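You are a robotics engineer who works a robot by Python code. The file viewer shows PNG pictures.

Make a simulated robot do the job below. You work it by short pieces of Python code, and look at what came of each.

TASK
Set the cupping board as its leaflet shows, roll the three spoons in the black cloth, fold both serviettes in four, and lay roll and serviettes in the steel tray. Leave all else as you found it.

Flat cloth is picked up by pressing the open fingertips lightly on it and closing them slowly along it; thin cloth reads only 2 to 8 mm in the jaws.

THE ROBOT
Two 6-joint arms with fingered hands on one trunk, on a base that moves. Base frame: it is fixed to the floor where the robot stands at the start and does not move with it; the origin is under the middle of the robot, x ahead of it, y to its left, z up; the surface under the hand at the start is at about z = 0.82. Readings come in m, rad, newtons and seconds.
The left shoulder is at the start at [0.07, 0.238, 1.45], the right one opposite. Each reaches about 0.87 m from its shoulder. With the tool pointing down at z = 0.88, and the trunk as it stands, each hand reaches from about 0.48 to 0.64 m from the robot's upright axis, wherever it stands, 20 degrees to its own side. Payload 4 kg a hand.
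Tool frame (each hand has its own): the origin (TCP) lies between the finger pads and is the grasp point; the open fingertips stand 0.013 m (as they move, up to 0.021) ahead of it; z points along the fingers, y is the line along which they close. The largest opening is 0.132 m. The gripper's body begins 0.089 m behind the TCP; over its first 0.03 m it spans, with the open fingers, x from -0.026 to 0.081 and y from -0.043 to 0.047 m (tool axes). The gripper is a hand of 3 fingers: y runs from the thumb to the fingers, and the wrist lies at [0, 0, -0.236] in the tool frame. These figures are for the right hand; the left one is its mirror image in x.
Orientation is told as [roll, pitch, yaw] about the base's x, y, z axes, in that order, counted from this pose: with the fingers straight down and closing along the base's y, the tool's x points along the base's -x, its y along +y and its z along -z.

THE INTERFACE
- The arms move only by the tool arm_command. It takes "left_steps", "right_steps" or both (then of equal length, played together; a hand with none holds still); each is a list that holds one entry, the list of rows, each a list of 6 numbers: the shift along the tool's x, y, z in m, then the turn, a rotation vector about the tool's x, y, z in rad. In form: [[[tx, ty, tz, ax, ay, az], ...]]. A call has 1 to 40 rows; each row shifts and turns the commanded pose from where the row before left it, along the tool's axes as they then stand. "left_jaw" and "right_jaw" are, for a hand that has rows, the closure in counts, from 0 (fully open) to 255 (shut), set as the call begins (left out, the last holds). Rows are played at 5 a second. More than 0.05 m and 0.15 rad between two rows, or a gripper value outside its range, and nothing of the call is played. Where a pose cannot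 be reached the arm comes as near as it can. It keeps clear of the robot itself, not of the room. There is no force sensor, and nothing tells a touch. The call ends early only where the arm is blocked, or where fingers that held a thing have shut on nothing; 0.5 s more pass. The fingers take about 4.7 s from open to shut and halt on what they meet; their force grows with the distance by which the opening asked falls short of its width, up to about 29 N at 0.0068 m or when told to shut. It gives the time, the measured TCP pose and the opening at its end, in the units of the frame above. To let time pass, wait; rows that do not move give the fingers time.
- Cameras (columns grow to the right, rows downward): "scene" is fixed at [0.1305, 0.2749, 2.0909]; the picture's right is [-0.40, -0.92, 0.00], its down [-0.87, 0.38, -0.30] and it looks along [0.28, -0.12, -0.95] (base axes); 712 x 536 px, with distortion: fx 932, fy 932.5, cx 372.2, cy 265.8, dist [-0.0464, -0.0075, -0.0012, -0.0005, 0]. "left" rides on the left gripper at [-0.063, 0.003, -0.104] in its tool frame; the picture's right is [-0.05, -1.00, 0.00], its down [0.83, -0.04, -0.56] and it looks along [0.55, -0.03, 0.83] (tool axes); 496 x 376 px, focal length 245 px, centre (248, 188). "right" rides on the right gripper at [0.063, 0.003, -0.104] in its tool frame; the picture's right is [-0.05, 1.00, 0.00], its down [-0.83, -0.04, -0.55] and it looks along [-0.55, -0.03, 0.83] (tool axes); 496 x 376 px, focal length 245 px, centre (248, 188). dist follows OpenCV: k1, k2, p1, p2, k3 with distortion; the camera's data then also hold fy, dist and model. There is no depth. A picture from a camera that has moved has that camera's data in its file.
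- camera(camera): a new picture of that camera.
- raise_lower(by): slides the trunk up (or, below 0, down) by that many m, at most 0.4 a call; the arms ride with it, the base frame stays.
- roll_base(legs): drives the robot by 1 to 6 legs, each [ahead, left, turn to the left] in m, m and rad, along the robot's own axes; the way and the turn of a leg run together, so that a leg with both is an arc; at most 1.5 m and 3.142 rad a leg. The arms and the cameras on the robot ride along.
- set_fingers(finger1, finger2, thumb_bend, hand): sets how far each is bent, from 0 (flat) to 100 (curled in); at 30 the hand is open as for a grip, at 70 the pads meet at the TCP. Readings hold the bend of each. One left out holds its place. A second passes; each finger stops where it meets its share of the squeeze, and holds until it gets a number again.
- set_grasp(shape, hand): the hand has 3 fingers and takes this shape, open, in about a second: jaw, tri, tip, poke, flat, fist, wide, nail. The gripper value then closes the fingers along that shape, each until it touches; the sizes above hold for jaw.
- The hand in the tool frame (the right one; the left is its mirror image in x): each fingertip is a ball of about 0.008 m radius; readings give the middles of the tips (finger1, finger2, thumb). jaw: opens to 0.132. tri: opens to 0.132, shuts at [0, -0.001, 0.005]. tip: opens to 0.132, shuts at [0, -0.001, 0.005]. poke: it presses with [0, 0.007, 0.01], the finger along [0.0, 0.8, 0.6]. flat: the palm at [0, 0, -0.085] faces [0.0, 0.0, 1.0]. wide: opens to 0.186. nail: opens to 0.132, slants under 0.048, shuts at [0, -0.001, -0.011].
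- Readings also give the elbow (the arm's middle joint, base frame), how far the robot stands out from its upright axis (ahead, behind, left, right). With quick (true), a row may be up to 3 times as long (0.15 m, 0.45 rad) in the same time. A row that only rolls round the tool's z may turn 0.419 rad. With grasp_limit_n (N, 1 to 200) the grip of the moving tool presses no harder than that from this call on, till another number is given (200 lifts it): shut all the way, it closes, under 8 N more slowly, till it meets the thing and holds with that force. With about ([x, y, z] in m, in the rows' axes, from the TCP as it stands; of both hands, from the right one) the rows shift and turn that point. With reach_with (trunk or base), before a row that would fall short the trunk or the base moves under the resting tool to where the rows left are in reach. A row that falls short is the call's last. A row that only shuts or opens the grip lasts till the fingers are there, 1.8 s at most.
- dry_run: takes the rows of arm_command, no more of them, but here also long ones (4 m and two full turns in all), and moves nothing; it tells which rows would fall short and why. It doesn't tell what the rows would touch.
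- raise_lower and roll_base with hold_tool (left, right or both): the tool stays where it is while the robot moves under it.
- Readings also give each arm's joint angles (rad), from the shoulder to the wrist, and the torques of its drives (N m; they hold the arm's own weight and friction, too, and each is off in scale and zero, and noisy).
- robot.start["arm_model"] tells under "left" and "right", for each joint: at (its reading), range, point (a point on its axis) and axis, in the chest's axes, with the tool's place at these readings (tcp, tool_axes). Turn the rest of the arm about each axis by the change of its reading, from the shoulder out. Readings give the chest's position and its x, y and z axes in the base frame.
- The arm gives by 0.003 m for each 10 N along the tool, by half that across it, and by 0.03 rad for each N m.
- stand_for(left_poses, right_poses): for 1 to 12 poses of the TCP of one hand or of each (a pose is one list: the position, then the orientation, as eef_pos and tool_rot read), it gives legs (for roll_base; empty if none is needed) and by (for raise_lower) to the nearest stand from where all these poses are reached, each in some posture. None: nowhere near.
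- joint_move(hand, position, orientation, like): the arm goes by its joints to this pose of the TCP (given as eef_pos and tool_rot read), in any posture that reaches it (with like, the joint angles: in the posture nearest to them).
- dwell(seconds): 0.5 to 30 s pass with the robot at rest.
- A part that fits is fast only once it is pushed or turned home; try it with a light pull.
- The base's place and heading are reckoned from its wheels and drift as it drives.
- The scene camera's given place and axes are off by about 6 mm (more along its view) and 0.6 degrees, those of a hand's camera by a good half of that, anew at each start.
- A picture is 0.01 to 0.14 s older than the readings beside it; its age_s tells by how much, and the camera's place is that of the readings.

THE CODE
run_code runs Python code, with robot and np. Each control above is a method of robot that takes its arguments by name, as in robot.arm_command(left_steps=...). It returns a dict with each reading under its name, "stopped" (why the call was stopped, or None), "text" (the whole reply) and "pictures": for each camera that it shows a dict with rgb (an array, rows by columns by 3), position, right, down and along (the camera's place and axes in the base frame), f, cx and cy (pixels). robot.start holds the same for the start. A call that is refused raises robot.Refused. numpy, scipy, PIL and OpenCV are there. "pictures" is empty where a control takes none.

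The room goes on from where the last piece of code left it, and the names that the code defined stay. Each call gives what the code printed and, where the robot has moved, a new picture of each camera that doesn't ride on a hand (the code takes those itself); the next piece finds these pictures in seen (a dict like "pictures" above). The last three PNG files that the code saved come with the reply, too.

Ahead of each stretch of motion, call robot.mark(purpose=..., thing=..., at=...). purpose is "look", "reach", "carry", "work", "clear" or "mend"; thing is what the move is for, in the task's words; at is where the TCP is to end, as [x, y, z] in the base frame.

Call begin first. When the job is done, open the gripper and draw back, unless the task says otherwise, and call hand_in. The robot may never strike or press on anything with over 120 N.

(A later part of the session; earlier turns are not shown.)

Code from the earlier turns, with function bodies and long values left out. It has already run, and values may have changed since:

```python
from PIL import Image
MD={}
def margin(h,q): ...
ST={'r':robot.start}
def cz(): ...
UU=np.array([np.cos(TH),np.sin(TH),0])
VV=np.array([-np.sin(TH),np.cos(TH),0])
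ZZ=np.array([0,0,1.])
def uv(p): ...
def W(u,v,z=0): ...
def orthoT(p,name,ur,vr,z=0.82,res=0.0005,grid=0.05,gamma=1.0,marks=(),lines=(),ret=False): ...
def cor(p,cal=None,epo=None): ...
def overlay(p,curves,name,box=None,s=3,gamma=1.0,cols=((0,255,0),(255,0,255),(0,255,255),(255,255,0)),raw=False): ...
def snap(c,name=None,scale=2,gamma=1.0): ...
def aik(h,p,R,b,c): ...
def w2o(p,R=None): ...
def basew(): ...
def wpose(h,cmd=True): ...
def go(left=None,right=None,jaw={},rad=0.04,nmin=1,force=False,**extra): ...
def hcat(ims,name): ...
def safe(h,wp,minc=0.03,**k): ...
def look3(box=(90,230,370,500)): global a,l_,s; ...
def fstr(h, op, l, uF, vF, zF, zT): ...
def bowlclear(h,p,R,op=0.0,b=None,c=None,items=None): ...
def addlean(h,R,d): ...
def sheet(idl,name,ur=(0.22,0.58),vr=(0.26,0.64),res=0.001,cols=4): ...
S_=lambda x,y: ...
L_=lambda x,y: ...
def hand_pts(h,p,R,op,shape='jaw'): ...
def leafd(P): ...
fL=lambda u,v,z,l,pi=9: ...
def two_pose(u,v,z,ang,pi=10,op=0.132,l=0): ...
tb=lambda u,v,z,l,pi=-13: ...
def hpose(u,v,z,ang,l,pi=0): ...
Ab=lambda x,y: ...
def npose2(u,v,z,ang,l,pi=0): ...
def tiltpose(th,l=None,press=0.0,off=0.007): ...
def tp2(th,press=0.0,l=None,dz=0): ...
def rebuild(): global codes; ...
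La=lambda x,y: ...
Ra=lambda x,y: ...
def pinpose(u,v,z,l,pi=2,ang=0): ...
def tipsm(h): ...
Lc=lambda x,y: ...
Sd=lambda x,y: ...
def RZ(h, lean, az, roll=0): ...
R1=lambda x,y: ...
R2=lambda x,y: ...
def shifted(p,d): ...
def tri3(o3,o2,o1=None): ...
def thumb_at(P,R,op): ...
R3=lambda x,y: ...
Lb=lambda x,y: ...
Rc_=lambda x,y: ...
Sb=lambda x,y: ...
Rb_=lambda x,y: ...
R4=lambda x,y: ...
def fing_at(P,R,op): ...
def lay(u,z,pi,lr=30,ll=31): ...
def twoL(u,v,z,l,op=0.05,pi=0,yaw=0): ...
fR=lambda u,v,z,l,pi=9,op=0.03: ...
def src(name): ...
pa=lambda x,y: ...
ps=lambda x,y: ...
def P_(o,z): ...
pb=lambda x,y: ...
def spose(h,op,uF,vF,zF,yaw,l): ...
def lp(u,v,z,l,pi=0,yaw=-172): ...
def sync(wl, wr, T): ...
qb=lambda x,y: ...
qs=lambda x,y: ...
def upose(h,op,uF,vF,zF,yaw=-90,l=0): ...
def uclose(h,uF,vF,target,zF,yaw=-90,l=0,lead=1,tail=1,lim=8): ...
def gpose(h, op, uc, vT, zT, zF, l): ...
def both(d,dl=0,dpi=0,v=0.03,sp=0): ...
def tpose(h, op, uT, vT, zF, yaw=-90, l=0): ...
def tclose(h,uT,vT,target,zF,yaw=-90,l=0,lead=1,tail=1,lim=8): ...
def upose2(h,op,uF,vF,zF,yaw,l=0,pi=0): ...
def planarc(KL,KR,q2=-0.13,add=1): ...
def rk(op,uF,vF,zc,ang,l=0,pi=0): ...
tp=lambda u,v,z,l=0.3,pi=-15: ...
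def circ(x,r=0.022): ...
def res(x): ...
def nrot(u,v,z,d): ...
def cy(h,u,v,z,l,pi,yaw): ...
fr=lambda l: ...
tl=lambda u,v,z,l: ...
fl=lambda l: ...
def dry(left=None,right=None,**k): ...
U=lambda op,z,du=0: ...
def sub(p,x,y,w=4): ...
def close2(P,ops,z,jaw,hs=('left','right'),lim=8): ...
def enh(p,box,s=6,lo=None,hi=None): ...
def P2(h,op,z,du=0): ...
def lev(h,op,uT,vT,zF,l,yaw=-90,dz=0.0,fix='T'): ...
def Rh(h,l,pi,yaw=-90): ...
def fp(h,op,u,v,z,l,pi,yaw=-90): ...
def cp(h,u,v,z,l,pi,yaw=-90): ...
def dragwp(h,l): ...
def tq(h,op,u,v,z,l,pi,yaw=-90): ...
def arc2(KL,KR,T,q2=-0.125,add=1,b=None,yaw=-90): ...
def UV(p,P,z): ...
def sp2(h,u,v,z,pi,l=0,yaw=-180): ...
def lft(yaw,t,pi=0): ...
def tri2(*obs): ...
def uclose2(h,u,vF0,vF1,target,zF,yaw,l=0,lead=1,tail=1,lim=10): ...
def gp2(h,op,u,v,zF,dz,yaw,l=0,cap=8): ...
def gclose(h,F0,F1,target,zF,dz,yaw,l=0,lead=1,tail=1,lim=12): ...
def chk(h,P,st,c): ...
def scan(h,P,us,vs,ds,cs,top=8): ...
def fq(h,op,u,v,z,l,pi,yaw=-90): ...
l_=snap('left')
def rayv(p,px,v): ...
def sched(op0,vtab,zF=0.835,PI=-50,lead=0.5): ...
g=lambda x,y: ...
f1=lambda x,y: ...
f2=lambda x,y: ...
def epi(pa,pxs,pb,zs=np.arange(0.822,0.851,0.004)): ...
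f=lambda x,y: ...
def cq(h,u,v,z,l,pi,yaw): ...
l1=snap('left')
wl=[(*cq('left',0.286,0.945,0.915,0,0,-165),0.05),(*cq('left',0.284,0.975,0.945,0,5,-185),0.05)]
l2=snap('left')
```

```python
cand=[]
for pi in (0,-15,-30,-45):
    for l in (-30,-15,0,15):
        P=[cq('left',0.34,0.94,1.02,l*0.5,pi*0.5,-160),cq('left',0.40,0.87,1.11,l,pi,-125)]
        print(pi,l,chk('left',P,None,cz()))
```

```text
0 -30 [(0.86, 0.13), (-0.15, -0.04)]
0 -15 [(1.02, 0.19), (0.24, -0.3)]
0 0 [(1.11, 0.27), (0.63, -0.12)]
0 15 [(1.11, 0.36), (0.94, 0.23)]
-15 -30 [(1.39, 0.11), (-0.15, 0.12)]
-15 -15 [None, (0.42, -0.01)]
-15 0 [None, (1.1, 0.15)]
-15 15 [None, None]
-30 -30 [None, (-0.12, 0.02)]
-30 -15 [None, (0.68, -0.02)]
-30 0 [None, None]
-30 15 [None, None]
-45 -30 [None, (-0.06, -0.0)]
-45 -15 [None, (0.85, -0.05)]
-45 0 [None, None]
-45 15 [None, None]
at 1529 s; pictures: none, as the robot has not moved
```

```python
res=[]
for u_ in (0.38,0.42,0.46):
  for v_ in (0.76,0.80,0.84,0.88):
    for pi in (10,0,-15,-30):
      for l in (-15,0,15,30,45):
        q=aik('left',*cq('left',u_,v_,1.10,l,pi,-125),basew(),cz())
        if q is None: continue
        res.append((round(float(min(q[1]+0.16,1.2-q[1],np.delete(margin('left',q),1).min())),2),u_,v_,pi,l))
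res.sort(reverse=True); print(res[:25])
```

```text
[(0.46, 0.42, 0.76, -15, 45), (0.45, 0.46, 0.76, -30, 45), (0.44, 0.46, 0.76, -30, 30), (0.44, 0.38, 0.76, -15, 45), (0.43, 0.46, 0.8, -15, 45), (0.43, 0.46, 0.8, -15, 30), (0.41, 0.38, 0.76, -15, 30), (0.4, 0.46, 0.76, -30, 15), (0.38, 0.46, 0.76, -15, 45), (0.38, 0.42, 0.76, -15, 30), (0.38, 0.42, 0.76, -30, 45), (0.37, 0.42, 0.76, -30, 30), (0.34, 0.42, 0.8, -15, 45), (0.33, 0.46, 0.76, -15, 30), (0.33, 0.42, 0.8, -15, 30), (0.33, 0.42, 0.8, -15, 15), (0.32, 0.38, 0.8, 0, 45), (0.31, 0.46, 0.84, -15, 15), (0.3, 0.46, 0.84, -15, 45), (0.3, 0.46, 0.8, -30, 45), (0.3, 0.46, 0.8, -30, 15), (0.3, 0.46, 0.76, -30, 0), (0.29, 0.46, 0.8, -15, 15), (0.29, 0.38, 0.76, -30, 45), (0.28, 0.42, 0.84, 0, 45)]
at 1529 s; pictures: none, as the robot has not moved
```

```python
robot.mark(purpose='mend',thing='white serviette',at=[float(x) for x in w2o(W(0.45,0.80,1.10))])
wl=[(*cq('left',0.335,0.945,1.0,3,2,-168),0.08),(*cq('left',0.40,0.875,1.07,12,-6,-143),0.1),(*cq('left',0.45,0.80,1.105,20,-18,-125),0.08)]
safe('left',wl,0.05,op=0,rad=0.03); go(left=wl,rad=0.03)
look3((0,200,280,520)); print(tipsm('left'))
overlay(l_,[],'a.png',s=2.4,gamma=0.9)
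```

```text
left rows 18 margin 0.31 leaflet (0.237, 'f1', [0.45, 0.802])
  left at [0.5732 0.7429 1.1091] err mm [-0.  -0.2 -0. ] deg 0.22 open 0.0 bend [71.0, 71.0, 70.0] cz 1.4559
pic right 1052
pic left 1053
pic scene 1054
[(0.4471, 0.788, 1.1085), (0.4608, 0.8061, 1.1024), (0.4442, 0.8038, 1.1017)]
at 1534 s; pictures: scene, s.png, a.png
```

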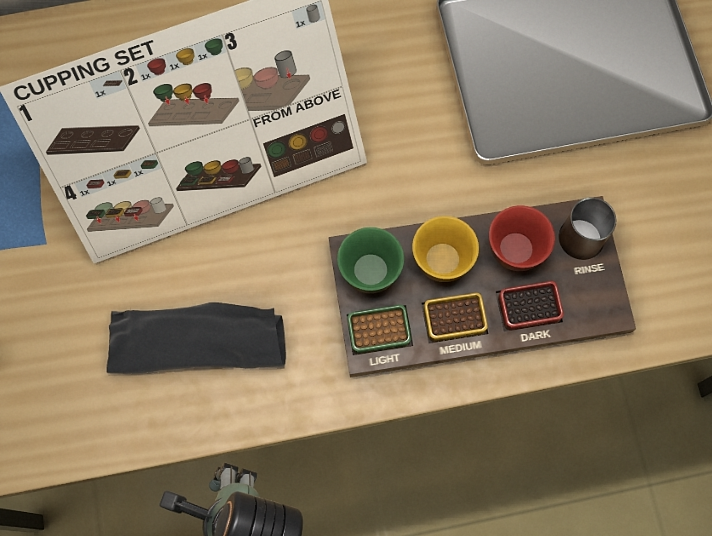

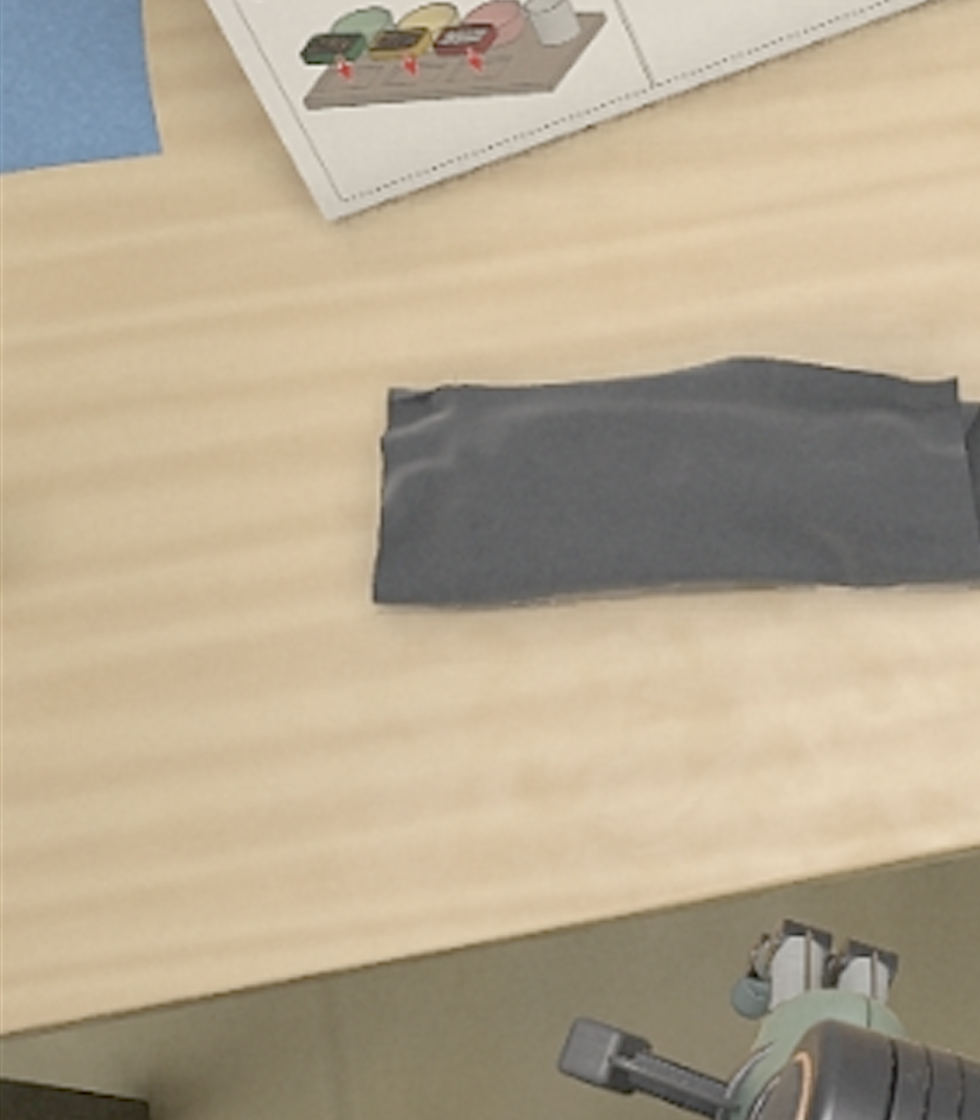

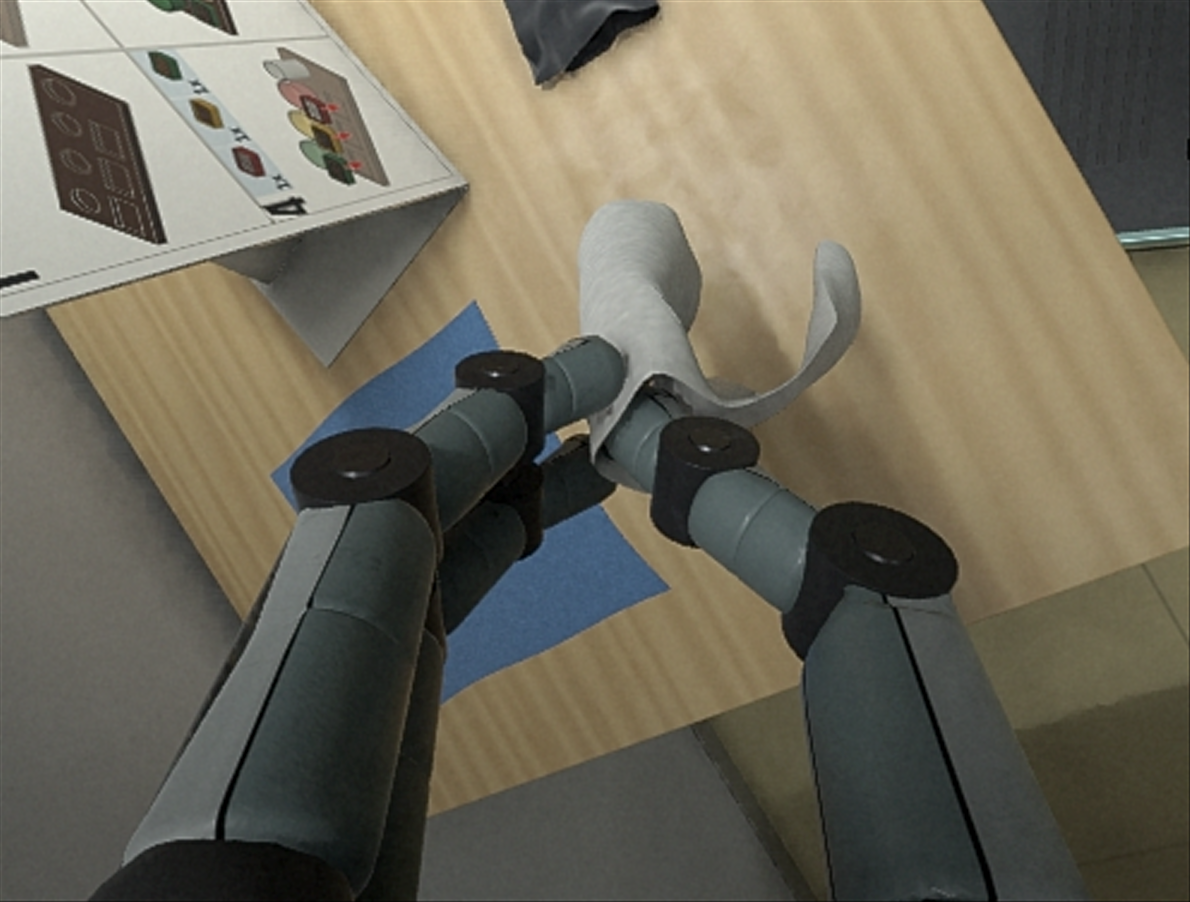

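```python
p,R=wpose('left'); c=p+0.005*R[:,2]
line=np.array([c-ZZ*t for t in np.arange(0,0.29,0.02)])
overlay(l_,[line],'a.png',box=(220,60,400,220),s=6,gamma=0.9)
for z in (1.06,1.02,0.98,0.94,0.90,0.86): print(z,UV(l_,[f(630,203),f(700,270),f(830,243),f(860,290),f(760,415),f(582,250)],z))
print(uv(cor(l_)['position']),cor(l_)['position'][2])
```

```text
1.06 [(0.428, 0.752), (0.421, 0.777), (0.392, 0.789), (0.391, 0.803), (0.427, 0.819), (0.446, 0.755)]
1.02 [(0.433, 0.741), (0.424, 0.772), (0.387, 0.787), (0.386, 0.804), (0.431, 0.824), (0.455, 0.744)]
0.98 [(0.438, 0.729), (0.427, 0.767), (0.383, 0.785), (0.382, 0.805), (0.435, 0.829), (0.464, 0.733)]
0.94 [(0.442, 0.718), (0.43, 0.762), (0.378, 0.783), (0.377, 0.806), (0.439, 0.834), (0.473, 0.722)]
0.9 [(0.447, 0.706), (0.433, 0.756), (0.374, 0.78), (0.373, 0.808), (0.444, 0.839), (0.482, 0.711)]
0.86 [(0.451, 0.695), (0.436, 0.751), (0.37, 0.778), (0.368, 0.809), (0.448, 0.843), (0.491, 0.701)]
[0.4096 0.7989] 1.2234400322817391
at 1534 s; pictures: a.png
```

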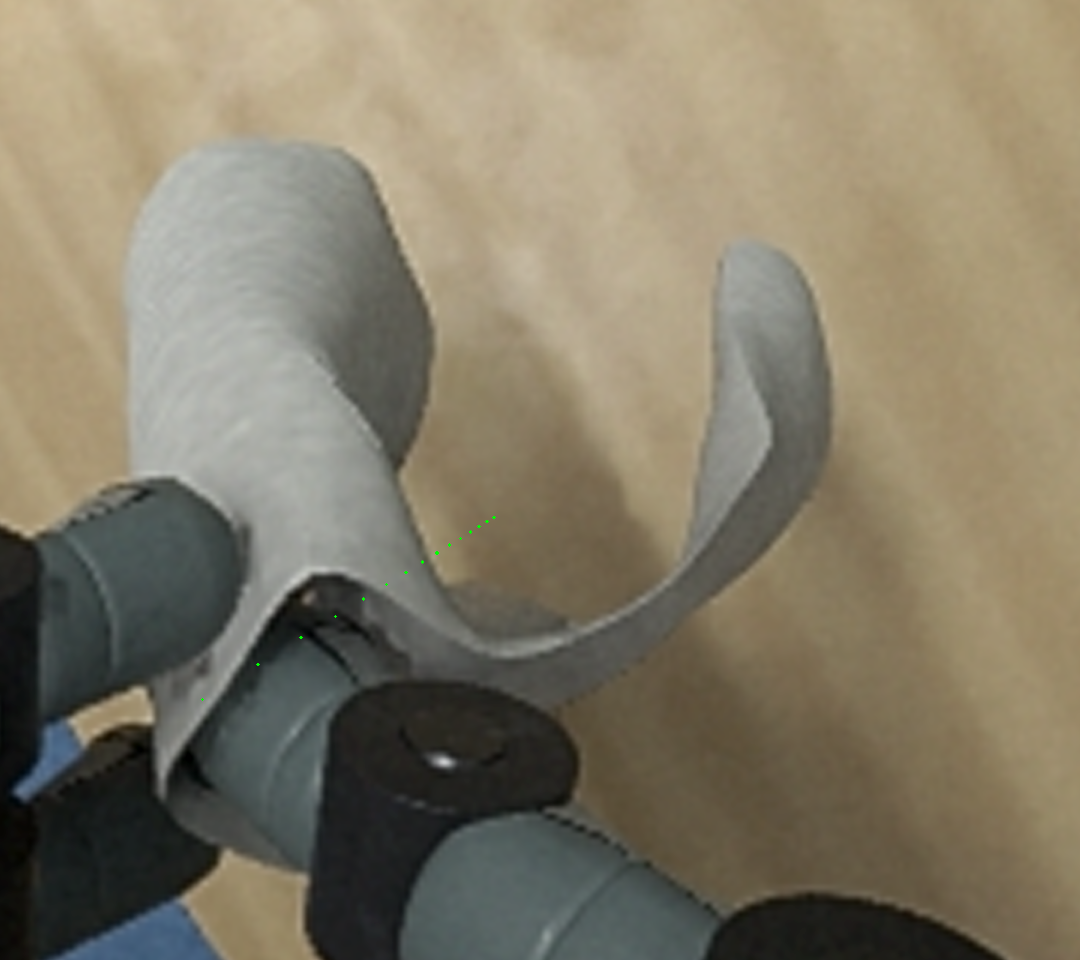

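```python
robot.mark(purpose='mend',thing='white serviette',at=[float(x) for x in w2o(W(0.305,1.03,0.855))])
wl=[(*cq('left',0.44,0.835,1.06,18,-18,-125),0.08),(*cq('left',0.395,0.905,0.975,14,-22,-125),0.1),(*cq('left',0.35,0.97,0.905,12,-28,-125),0.1)]
safe('left',wl,0.05,op=0,rad=0.03); go(left=wl,rad=0.03)
look3((0,200,280,520)); print(tipsm('left'))
overlay(l_,[],'a.png',s=2.4,gamma=0.9)
orthoT(cor(l_),'s.png',(0.22,0.56),(0.70,1.08),z=0.823,res=0.00045,grid=0.02,gamma=1.2)
```

```text
left rows 16 margin 0.28 leaflet (0.24, 'f1', [0.448, 0.809])
  left at [0.4973 0.9273 0.9093] err mm [-0.3  1.5  0.3] deg 0.33 open 0.0 bend [71.0, 71.0, 70.0] cz 1.4559
pic right 1055
pic left 1056
pic scene 1057
[(0.3466, 0.9596, 0.9081), (0.3602, 0.9785, 0.9051), (0.3443, 0.9753, 0.9008)]
at 1538 s; pictures: scene, a.png, s.png
```

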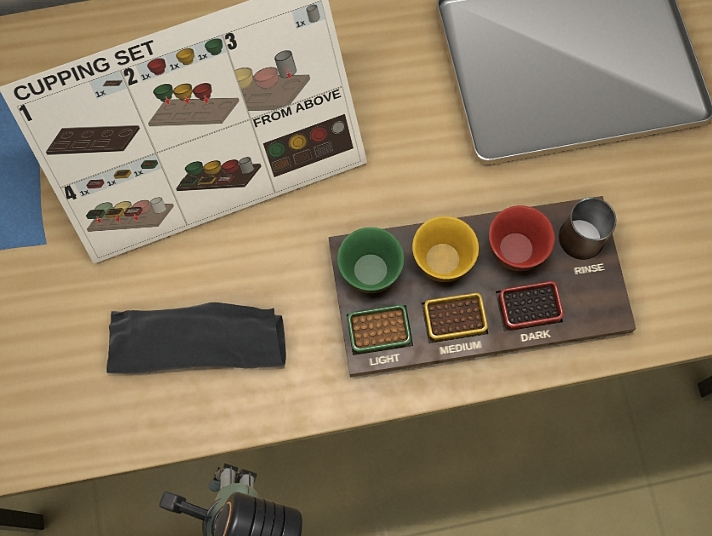

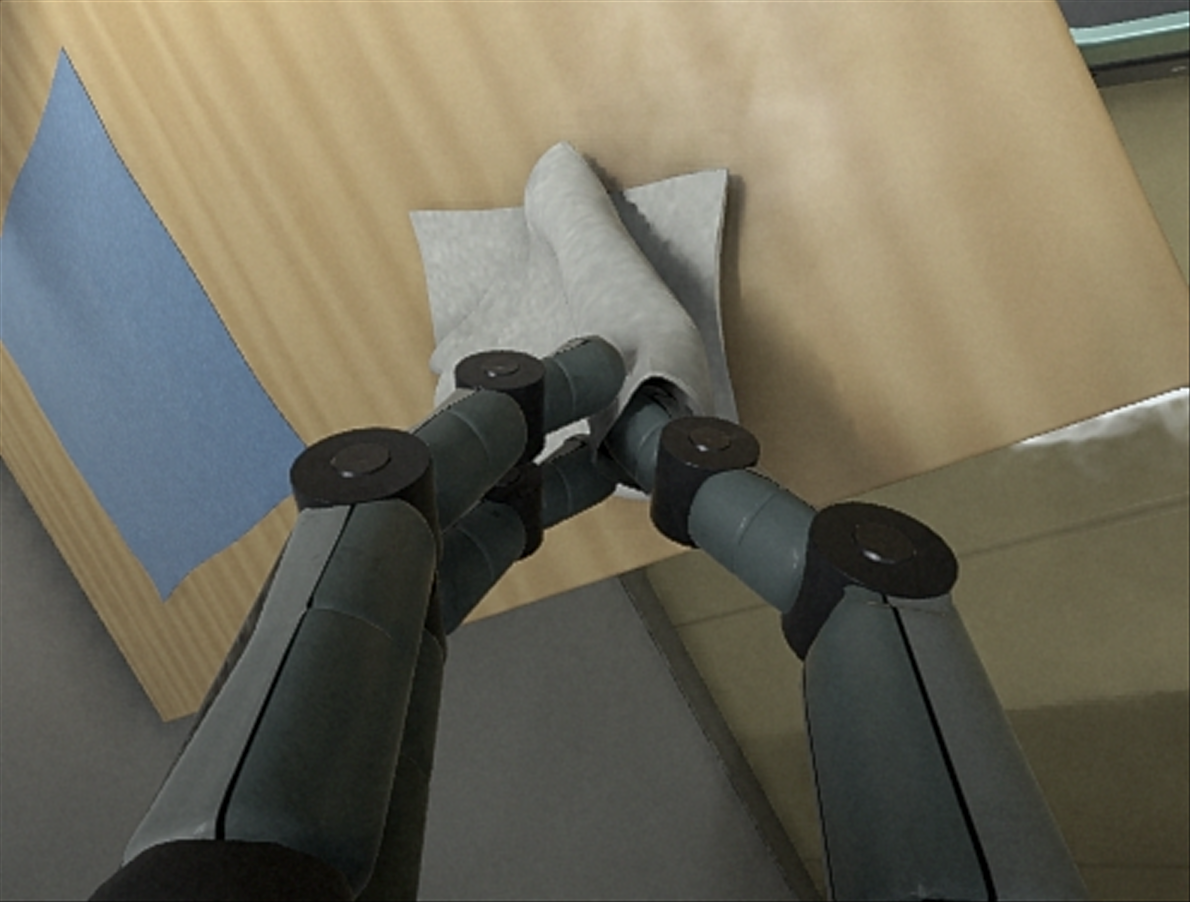

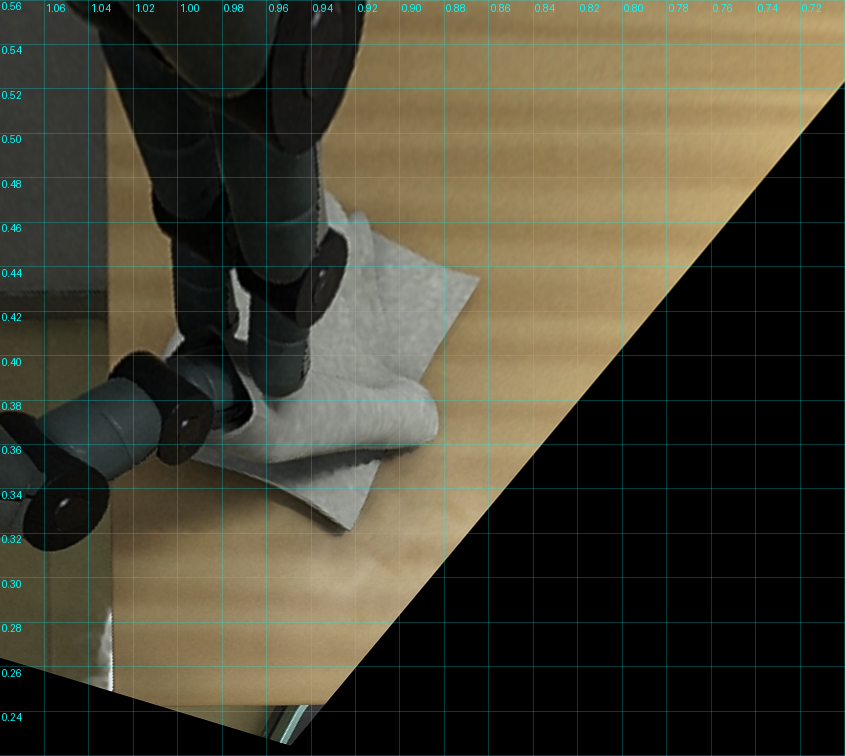

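```python
for yaw in (-180,-195,-207):
    for l in (-45,-60):
        P=[cq('left',0.35,0.98,0.935,l,0,yaw),cq('left',0.325,0.93,0.88,l,35,yaw)]
        print(yaw,l,chk('left',P,None,cz()),[None if aik('left',*p,basew(),cz()) is None else aik('left',*p,basew(),cz()).round(2).tolist() for p in P])
        R=P[1][1]; print('   y',np.round([R[:,1]@UU,R[:,1]@VV,R[2,1]],2),'z',np.round([R[:,2]@UU,R[:,2]@VV,R[2,2]],2))
```

```text
-180 -45 [(0.5, 0.25), (-0.18, 0.54)] [[-0.9, 0.5, 0.0, 2.1, -0.5, -0.72, -0.29], [-0.61, -0.18, 0.0, 1.74, -1.28, -0.85, -0.7]]
   y [-0.   -0.82 -0.57] z [ 0.71  0.41 -0.58]
-180 -60 [(0.31, 0.26), (-0.13, 0.5)] [[-0.89, 0.31, 0.0, 1.94, -1.21, -0.54, 0.19], [-0.66, -0.13, 0.0, 1.6, -1.75, -0.72, -0.21]]
   y [-0.   -0.82 -0.57] z [ 0.87  0.29 -0.41]
-195 -45 [(0.73, 0.16), (-0.07, 0.44)] [[-0.99, 0.73, 0.0, 2.06, -0.52, -0.52, -0.21], [-0.71, -0.07, 0.0, 1.79, -1.25, -0.63, -0.77]]
   y [-0.21 -0.79 -0.57] z [ 0.79  0.21 -0.58]
-195 -60 [(0.52, 0.19), (-0.0, 0.41)] [[-0.96, 0.52, 0.0, 1.9, -1.46, -0.39, 0.5], [-0.74, -0.0, 0.0, 1.63, -1.91, -0.53, -0.05]]
   y [-0.21 -0.79 -0.57] z [ 0.91  0.05 -0.41]
-207 -45 [(0.9, 0.11), (0.05, 0.38)] [[-1.05, 0.9, 0.0, 2.01, -0.65, -0.36, -0.05], [-0.78, 0.05, 0.0, 1.81, -1.22, -0.47, -0.79]]
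   y [-0.37 -0.73 -0.57] z [ 0.81  0.04 -0.58]
-207 -60 [(0.67, 0.16), (0.12, 0.37)] [[-1.0, 0.67, 0.0, 1.83, -1.89, -0.32, 0.97], [-0.78, 0.12, 0.0, 1.63, -2.15, -0.42, 0.21]]
   y [-0.37 -0.73 -0.57] z [ 0.9  -0.14 -0.41]
at 1538 s; pictures: none, as the robot has not moved
```

```python
robot.mark(purpose='mend',thing='white serviette',at=[float(x) for x in w2o(W(0.35,0.97,0.935))])
wl=[(*cq('left',0.35,0.97,0.92,-10,-15,-150),0.1),(*cq('left',0.35,0.97,0.932,-35,-3,-175),0.1),(*cq('left',0.35,0.97,0.935,-58,5,-192),0.1)]
safe('left',wl,0.05,op=0,rad=0.004); go(left=wl,rad=0.004)
l_=snap('left'); print(tipsm('left'))
overlay(l_,[],'a.png',s=2.4,gamma=0.9)
```

```text
left rows 15 margin 0.22 leaflet (0.369, 'f1', [0.348, 0.97])
  left at [0.4941 0.9252 0.9379] err mm [-0.6  0.4  0.5] deg 0.29 open 0.0 bend [71.0, 71.0, 70.0] cz 1.4559
pic left 1058
[(0.3443, 0.9671, 0.9244), (0.3545, 0.9641, 0.9453), (0.3519, 0.9766, 0.9353)]
at 1542 s; pictures: scene, a.png
```

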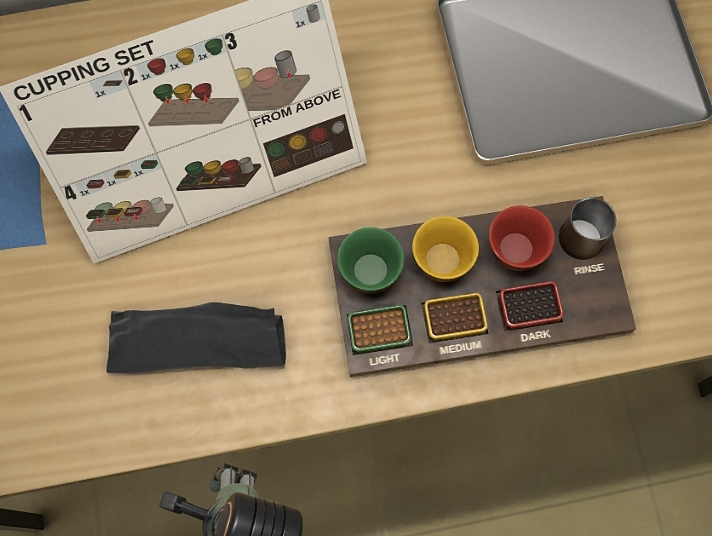

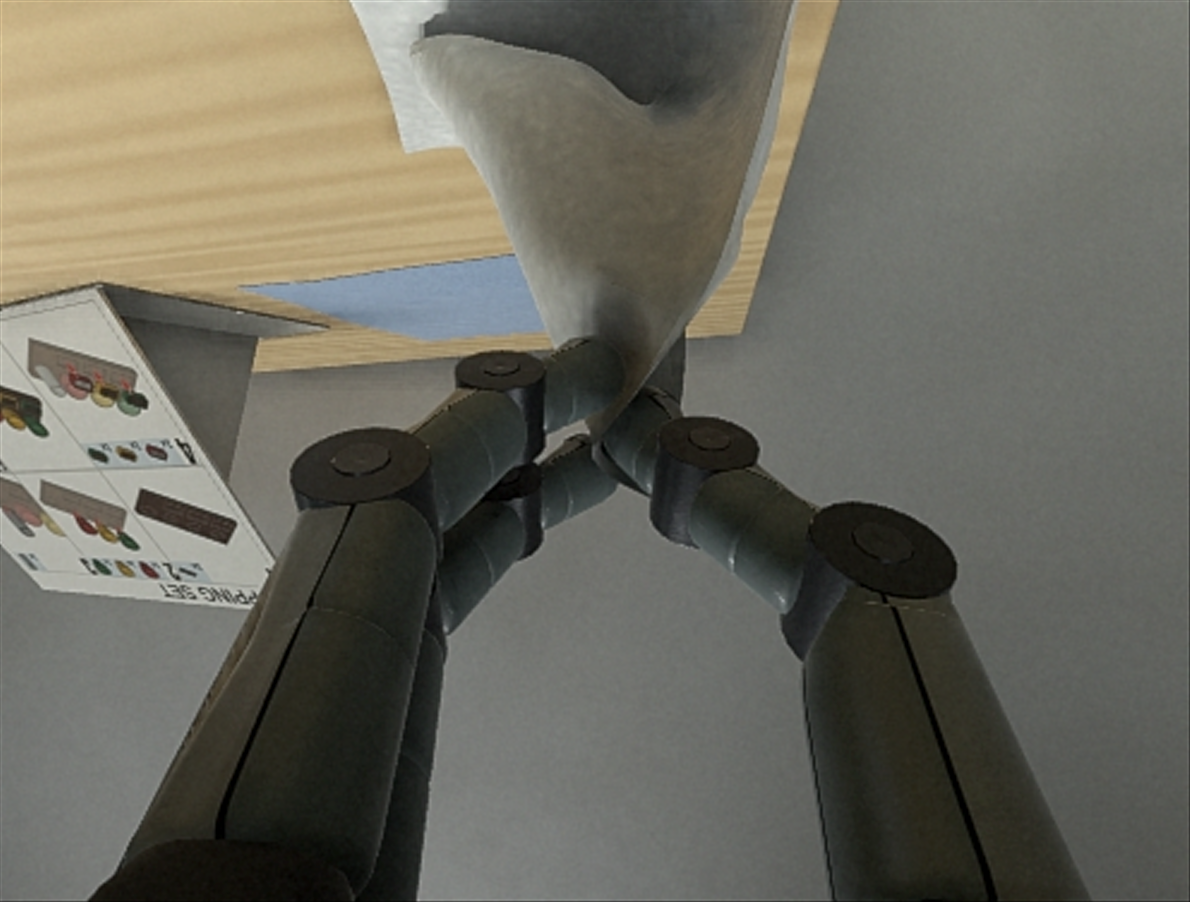

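```python
for P in ([cq('left',0.36,0.94,0.99,-55,10,-215),cq('left',0.36,0.92,0.99,-55,20,-235),cq('left',0.36,0.90,0.98,-50,30,-245)],):
    print(chk('left',P,None,cz()),[None if aik('left',*p,basew(),cz()) is None else aik('left',*p,basew(),cz()).round(2).tolist() for p in P])
    for p,R in P: print('   y',np.round([R[:,1]@UU,R[:,1]@VV,R[2,1]],2),'z',np.round([R[:,2]@UU,R[:,2]@VV,R[2,2]],2))
print(MD['left']['rg'].round(2).tolist(),ST['r']['left_joint angles'])
```

```text
[(0.89, 0.07), (1.0, 0.08), (0.86, 0.17)] [[-1.08, 0.89, 0.0, 2.12, -1.02, -0.44, 0.02], [-1.07, 1.0, 0.0, 2.05, -1.46, -0.29, 0.22], [-0.98, 0.86, 0.0, 2.05, -1.08, -0.16, -0.49]]
   y [-0.56 -0.81 -0.17] z [ 0.73 -0.39 -0.56]
   y [-0.77 -0.54 -0.34] z [ 0.63 -0.56 -0.54]
   y [-0.78 -0.37 -0.5 ] z [ 0.62 -0.56 -0.56]
[[-1.15, 2.97], [-0.18, 2.57], [0.0, 0.0], [0.03, 2.51], [-2.86, 2.86], [-2.01, 2.01], [-3.0, 3.0]] [-0.923, 0.401, 0.0, 1.958, -1.161, -0.431, 0.035]
at 1542 s; pictures: none, as the robot has not moved
```

```python
for (u_,v_,z_) in [(0.36,0.88,0.98),(0.40,0.88,0.98),(0.40,0.84,0.98),(0.44,0.88,0.98),(0.36,0.82,0.98)]:
    P=[cq('left',u_,v_,z_,-55,10,-215),cq('left',u_,v_,z_,-55,20,-232)]
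    print(u_,v_,z_,[None if aik('left',*p,basew(),cz()) is None else aik('left',*p,basew(),cz()).round(2).tolist() for p in P])
```

```text
0.36 0.88 0.98 [[-0.89, 0.51, 0.0, 2.13, -0.44, -0.34, -0.87], [-0.92, 0.69, 0.0, 2.07, -0.59, -0.17, -0.86]]
0.4 0.88 0.98 [[-0.79, 0.58, 0.0, 2.08, -0.29, -0.37, -0.93], [-0.81, 0.73, 0.0, 2.01, -0.26, -0.17, -1.12]]
0.4 0.84 0.98 [[-0.7, 0.38, 0.0, 2.09, -0.09, -0.43, -1.32], [-0.72, 0.55, 0.0, 2.03, 0.21, -0.27, -1.75]]
0.44 0.88 0.98 [[-0.68, 0.62, 0.0, 2.01, -0.13, -0.38, -1.04], [-0.7, 0.76, 0.0, 1.94, 0.14, -0.18, -1.48]]
0.36 0.82 0.98 [[-0.77, 0.19, 0.0, 2.14, -0.09, -0.41, -1.51], [-0.78, 0.39, 0.0, 2.1, 0.22, -0.29, -1.92]]
at 1542 s; pictures: none, as the robot has not moved
```

```python
wl=[(*cq('left',0.365,0.935,0.97,-56,8,-205),0.05),(*cq('left',0.38,0.905,0.985,-55,12,-218),0.05)]
safe('left',wl,0.05,op=0,rad=0.02); go(left=wl,rad=0.02)
l1=l_; l_=snap('left'); print(tipsm('left'))
Image.fromarray(np.array(overlay(l_,[],None,s=2.4,gamma=0.8))[::-1,::-1]).save('a.png')
```

```text
left rows 10 margin 0.20 leaflet (0.344, 'f1', [0.377, 0.907])
  left at [0.5154 0.8576 0.9882] err mm [-0.4  0.3  0.6] deg 0.22 open 0.0 bend [71.0, 71.0, 70.0] cz 1.4559
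pic left 1059
[(0.3739, 0.9059, 0.9744), (0.3813, 0.8962, 0.9945), (0.3845, 0.9097, 0.9862)]
at 1545 s; pictures: scene, a.png
```

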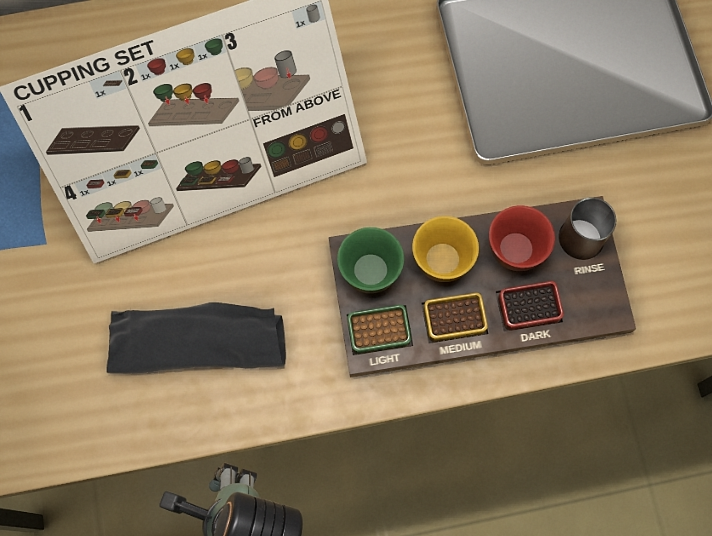

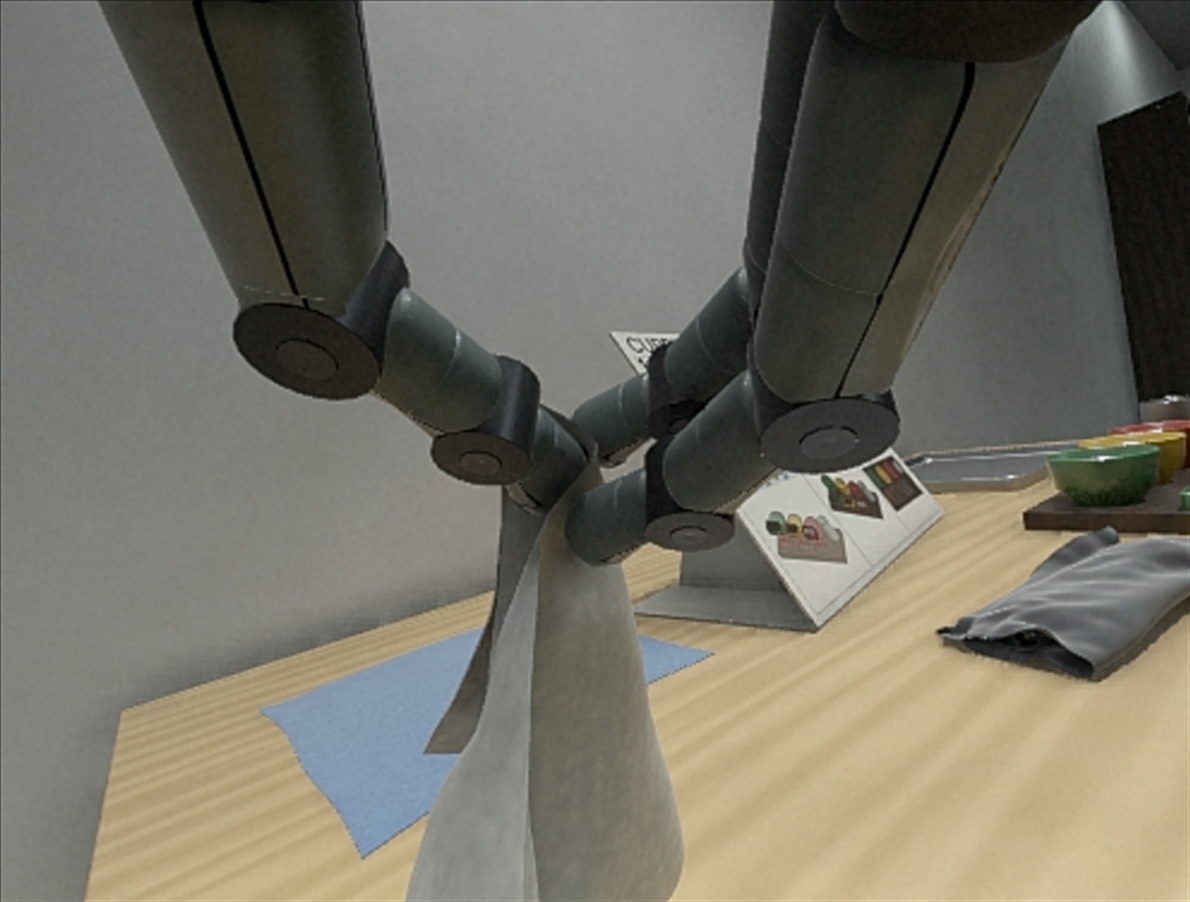

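```python
KK=[(0.40,0.84,1.04,-52,0,-200),(0.42,0.75,1.06,-45,-20,-185),(0.42,0.745,1.02,-45,-22,-182),(0.42,0.84,0.985,-35,-15,-160),(0.42,0.93,0.95,-20,-8,-125),(0.415,0.98,0.945,-12,-5,-100),(0.37,0.99,0.915,-5,-25,-97),(0.32,1.0,0.865,0,-45,-97),(0.295,1.005,0.845,0,-50,-97)]
for k in KK:
    q=aik('left',*cq('left',*k),basew(),cz()); print(k,None if q is None else (q.round(2).tolist(),round(float(margin('left',q).min()),2)))
```

```text
(0.4, 0.84, 1.04, -52, 0, -200) ([-0.69, 0.36, 0.0, 2.33, -0.16, -0.79, -1.01], 0.19)
(0.42, 0.75, 1.06, -45, -20, -185) ([-0.41, -0.1, 0.0, 2.29, -0.1, -1.04, -1.09], 0.08)
(0.42, 0.745, 1.02, -45, -22, -182) ([-0.43, -0.13, 0.0, 2.17, -0.15, -0.88, -1.02], 0.04)
(0.42, 0.84, 0.985, -35, -15, -160) ([-0.41, 0.06, 0.0, 2.15, -0.28, -1.17, -0.57], 0.24)
(0.42, 0.93, 0.95, -20, -8, -125) ([-0.27, 0.38, 0.0, 2.0, 0.02, -1.57, 0.04], 0.44)
(0.415, 0.98, 0.945, -12, -5, -100) ([-0.27, 0.65, 0.0, 1.91, 0.4, -1.6, 0.53], 0.4)
(0.37, 0.99, 0.915, -5, -25, -97) ([-0.72, 0.73, 0.0, 2.06, 0.15, -1.0, 0.9], 0.43)
(0.32, 1.0, 0.865, 0, -45, -97) ([-0.89, 0.43, 0.0, 1.82, -0.73, -0.4, 1.41], 0.26)
(0.295, 1.005, 0.845, 0, -50, -97) ([-0.89, 0.32, 0.0, 1.69, -1.39, -0.32, 1.96], 0.26)
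at 1545 s; pictures: none, as the robot has not moved
```

```python
KK[1]=(0.42,0.752,1.055,-45,-21,-185); KK[2]=(0.42,0.755,1.01,-44,-22,-182)
wl=[(*cq('left',*k),v) for k,v in zip(KK[:3],(0.08,0.08,0.05))]
safe('left',wl,0.05,op=0,rad=0.025); go(left=wl,rad=0.025)
look3((0,200,280,520)); print(tipsm('left'))
Image.fromarray(np.array(overlay(l_,[],None,s=2.4,gamma=0.8))[::-1,::-1]).save('a.png')
```

```text
left rows 16 margin 0.11 leaflet (0.218, 'f1', [0.417, 0.756])
  left at [0.5338 0.7025 1.0134] err mm [-0.3 -0.1  0.3] deg 0.08 open 0.0 bend [71.0, 71.0, 70.0] cz 1.4559
pic right 1060
pic left 1061
pic scene 1062
[(0.4128, 0.7468, 1.0037), (0.4284, 0.7539, 1.0197), (0.4209, 0.7606, 1.0069)]
at 1550 s; pictures: scene, s.png, a.png
```

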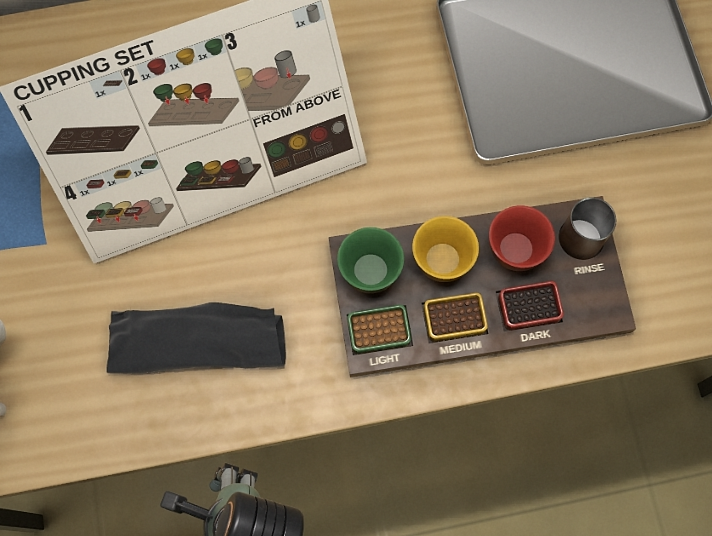

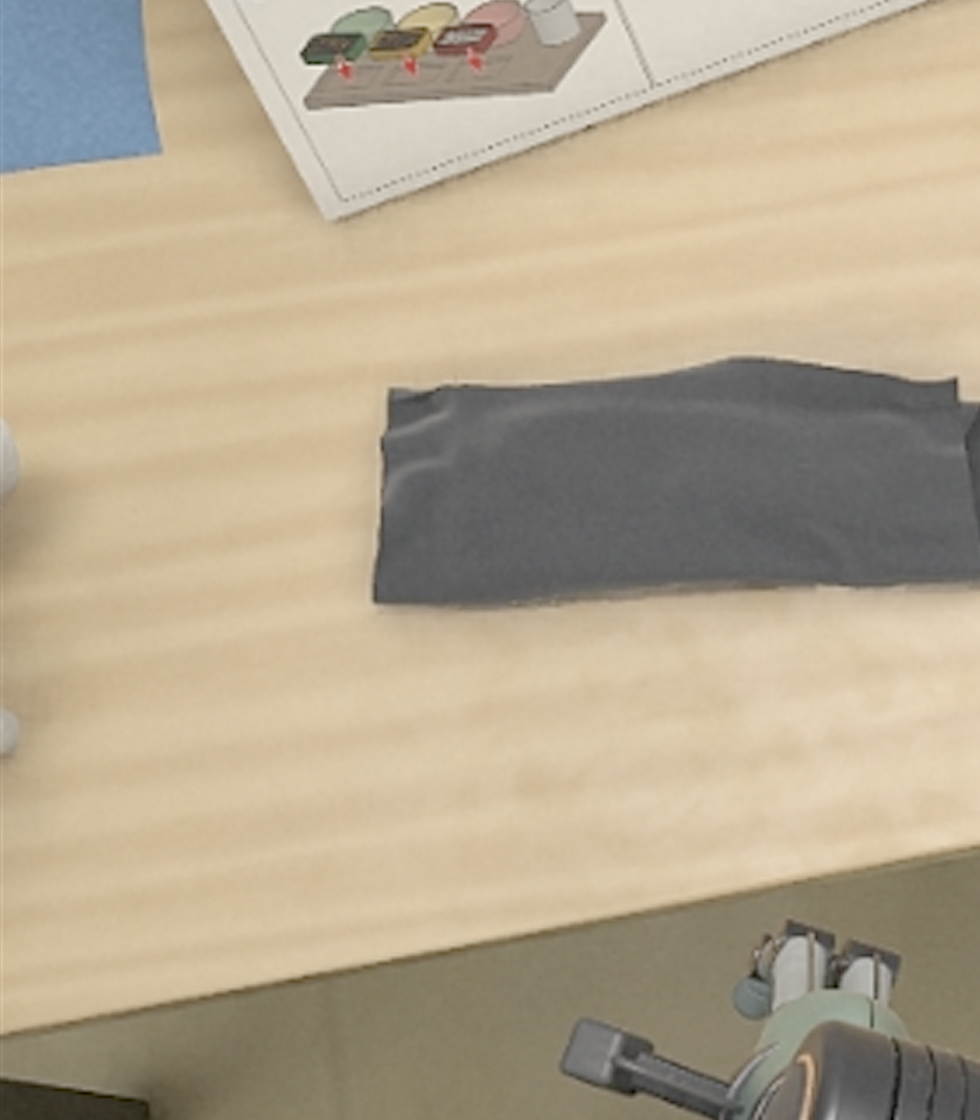

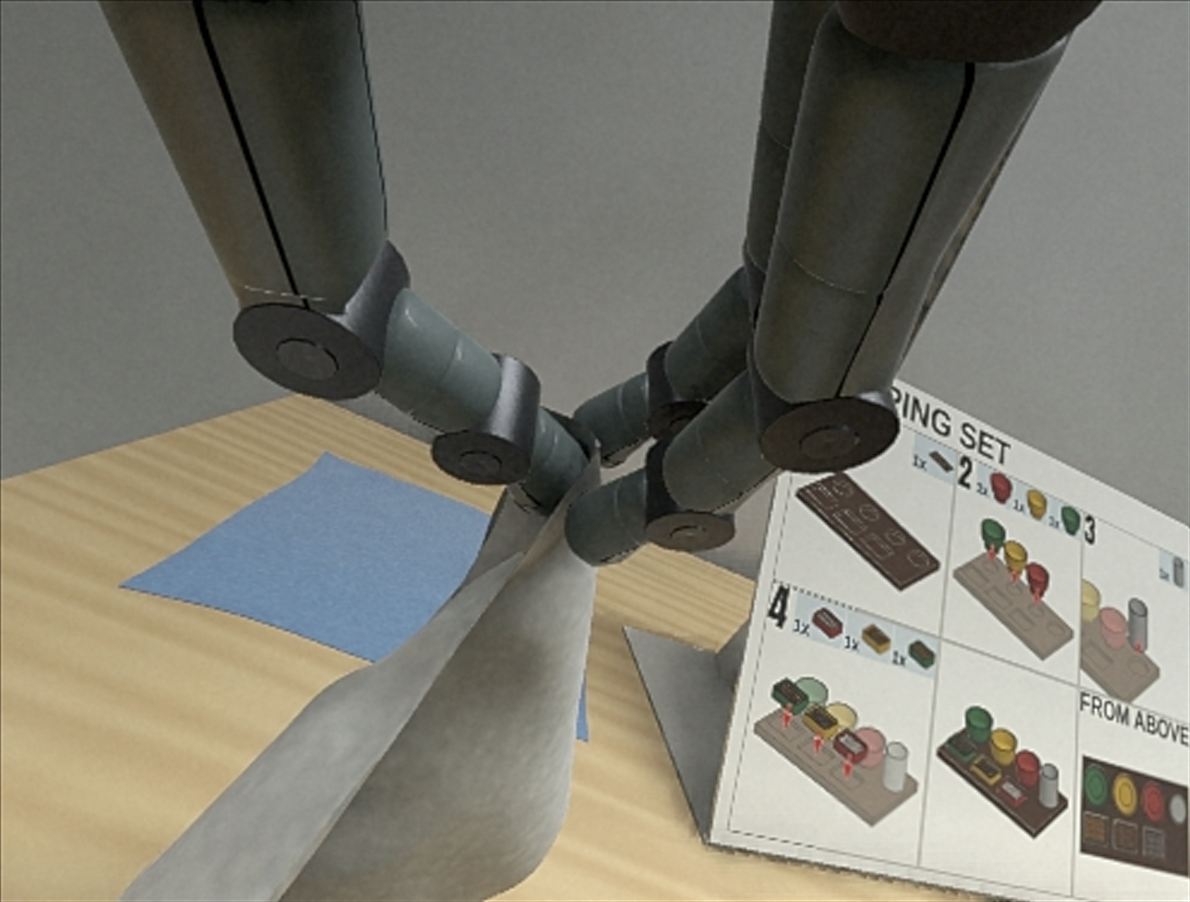

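```python
wl=[(*cq('left',0.42,0.83,0.985,-32,-15,-160),0.08),(*cq('left',0.42,0.90,0.96,-10,-10,-125),0.08)]
safe('left',wl,0.05,op=0,rad=0.025); go(left=wl,rad=0.025)
look3((0,200,280,520)); print(tipsm('left'))
overlay(l_,[],'a.png',s=2.4,gamma=0.9)
orthoT(cor(l_),'s.png',(0.26,0.60),(0.68,1.06),z=0.823,res=0.00045,grid=0.02,gamma=1.2)
```

```text
left rows 12 margin 0.12 leaflet (0.221, 'f1', [0.417, 0.764])
  left at [0.5561 0.8447 0.9646] err mm [-0.5  0.4  0.1] deg 0.25 open 0.0 bend [71.0, 71.0, 70.0] cz 1.4559
pic right 1063
pic left 1064
pic scene 1065
[(0.418, 0.8882, 0.9571), (0.4293, 0.908, 0.963), (0.4145, 0.9042, 0.9576)]
at 1556 s; pictures: scene, a.png, s.png
```

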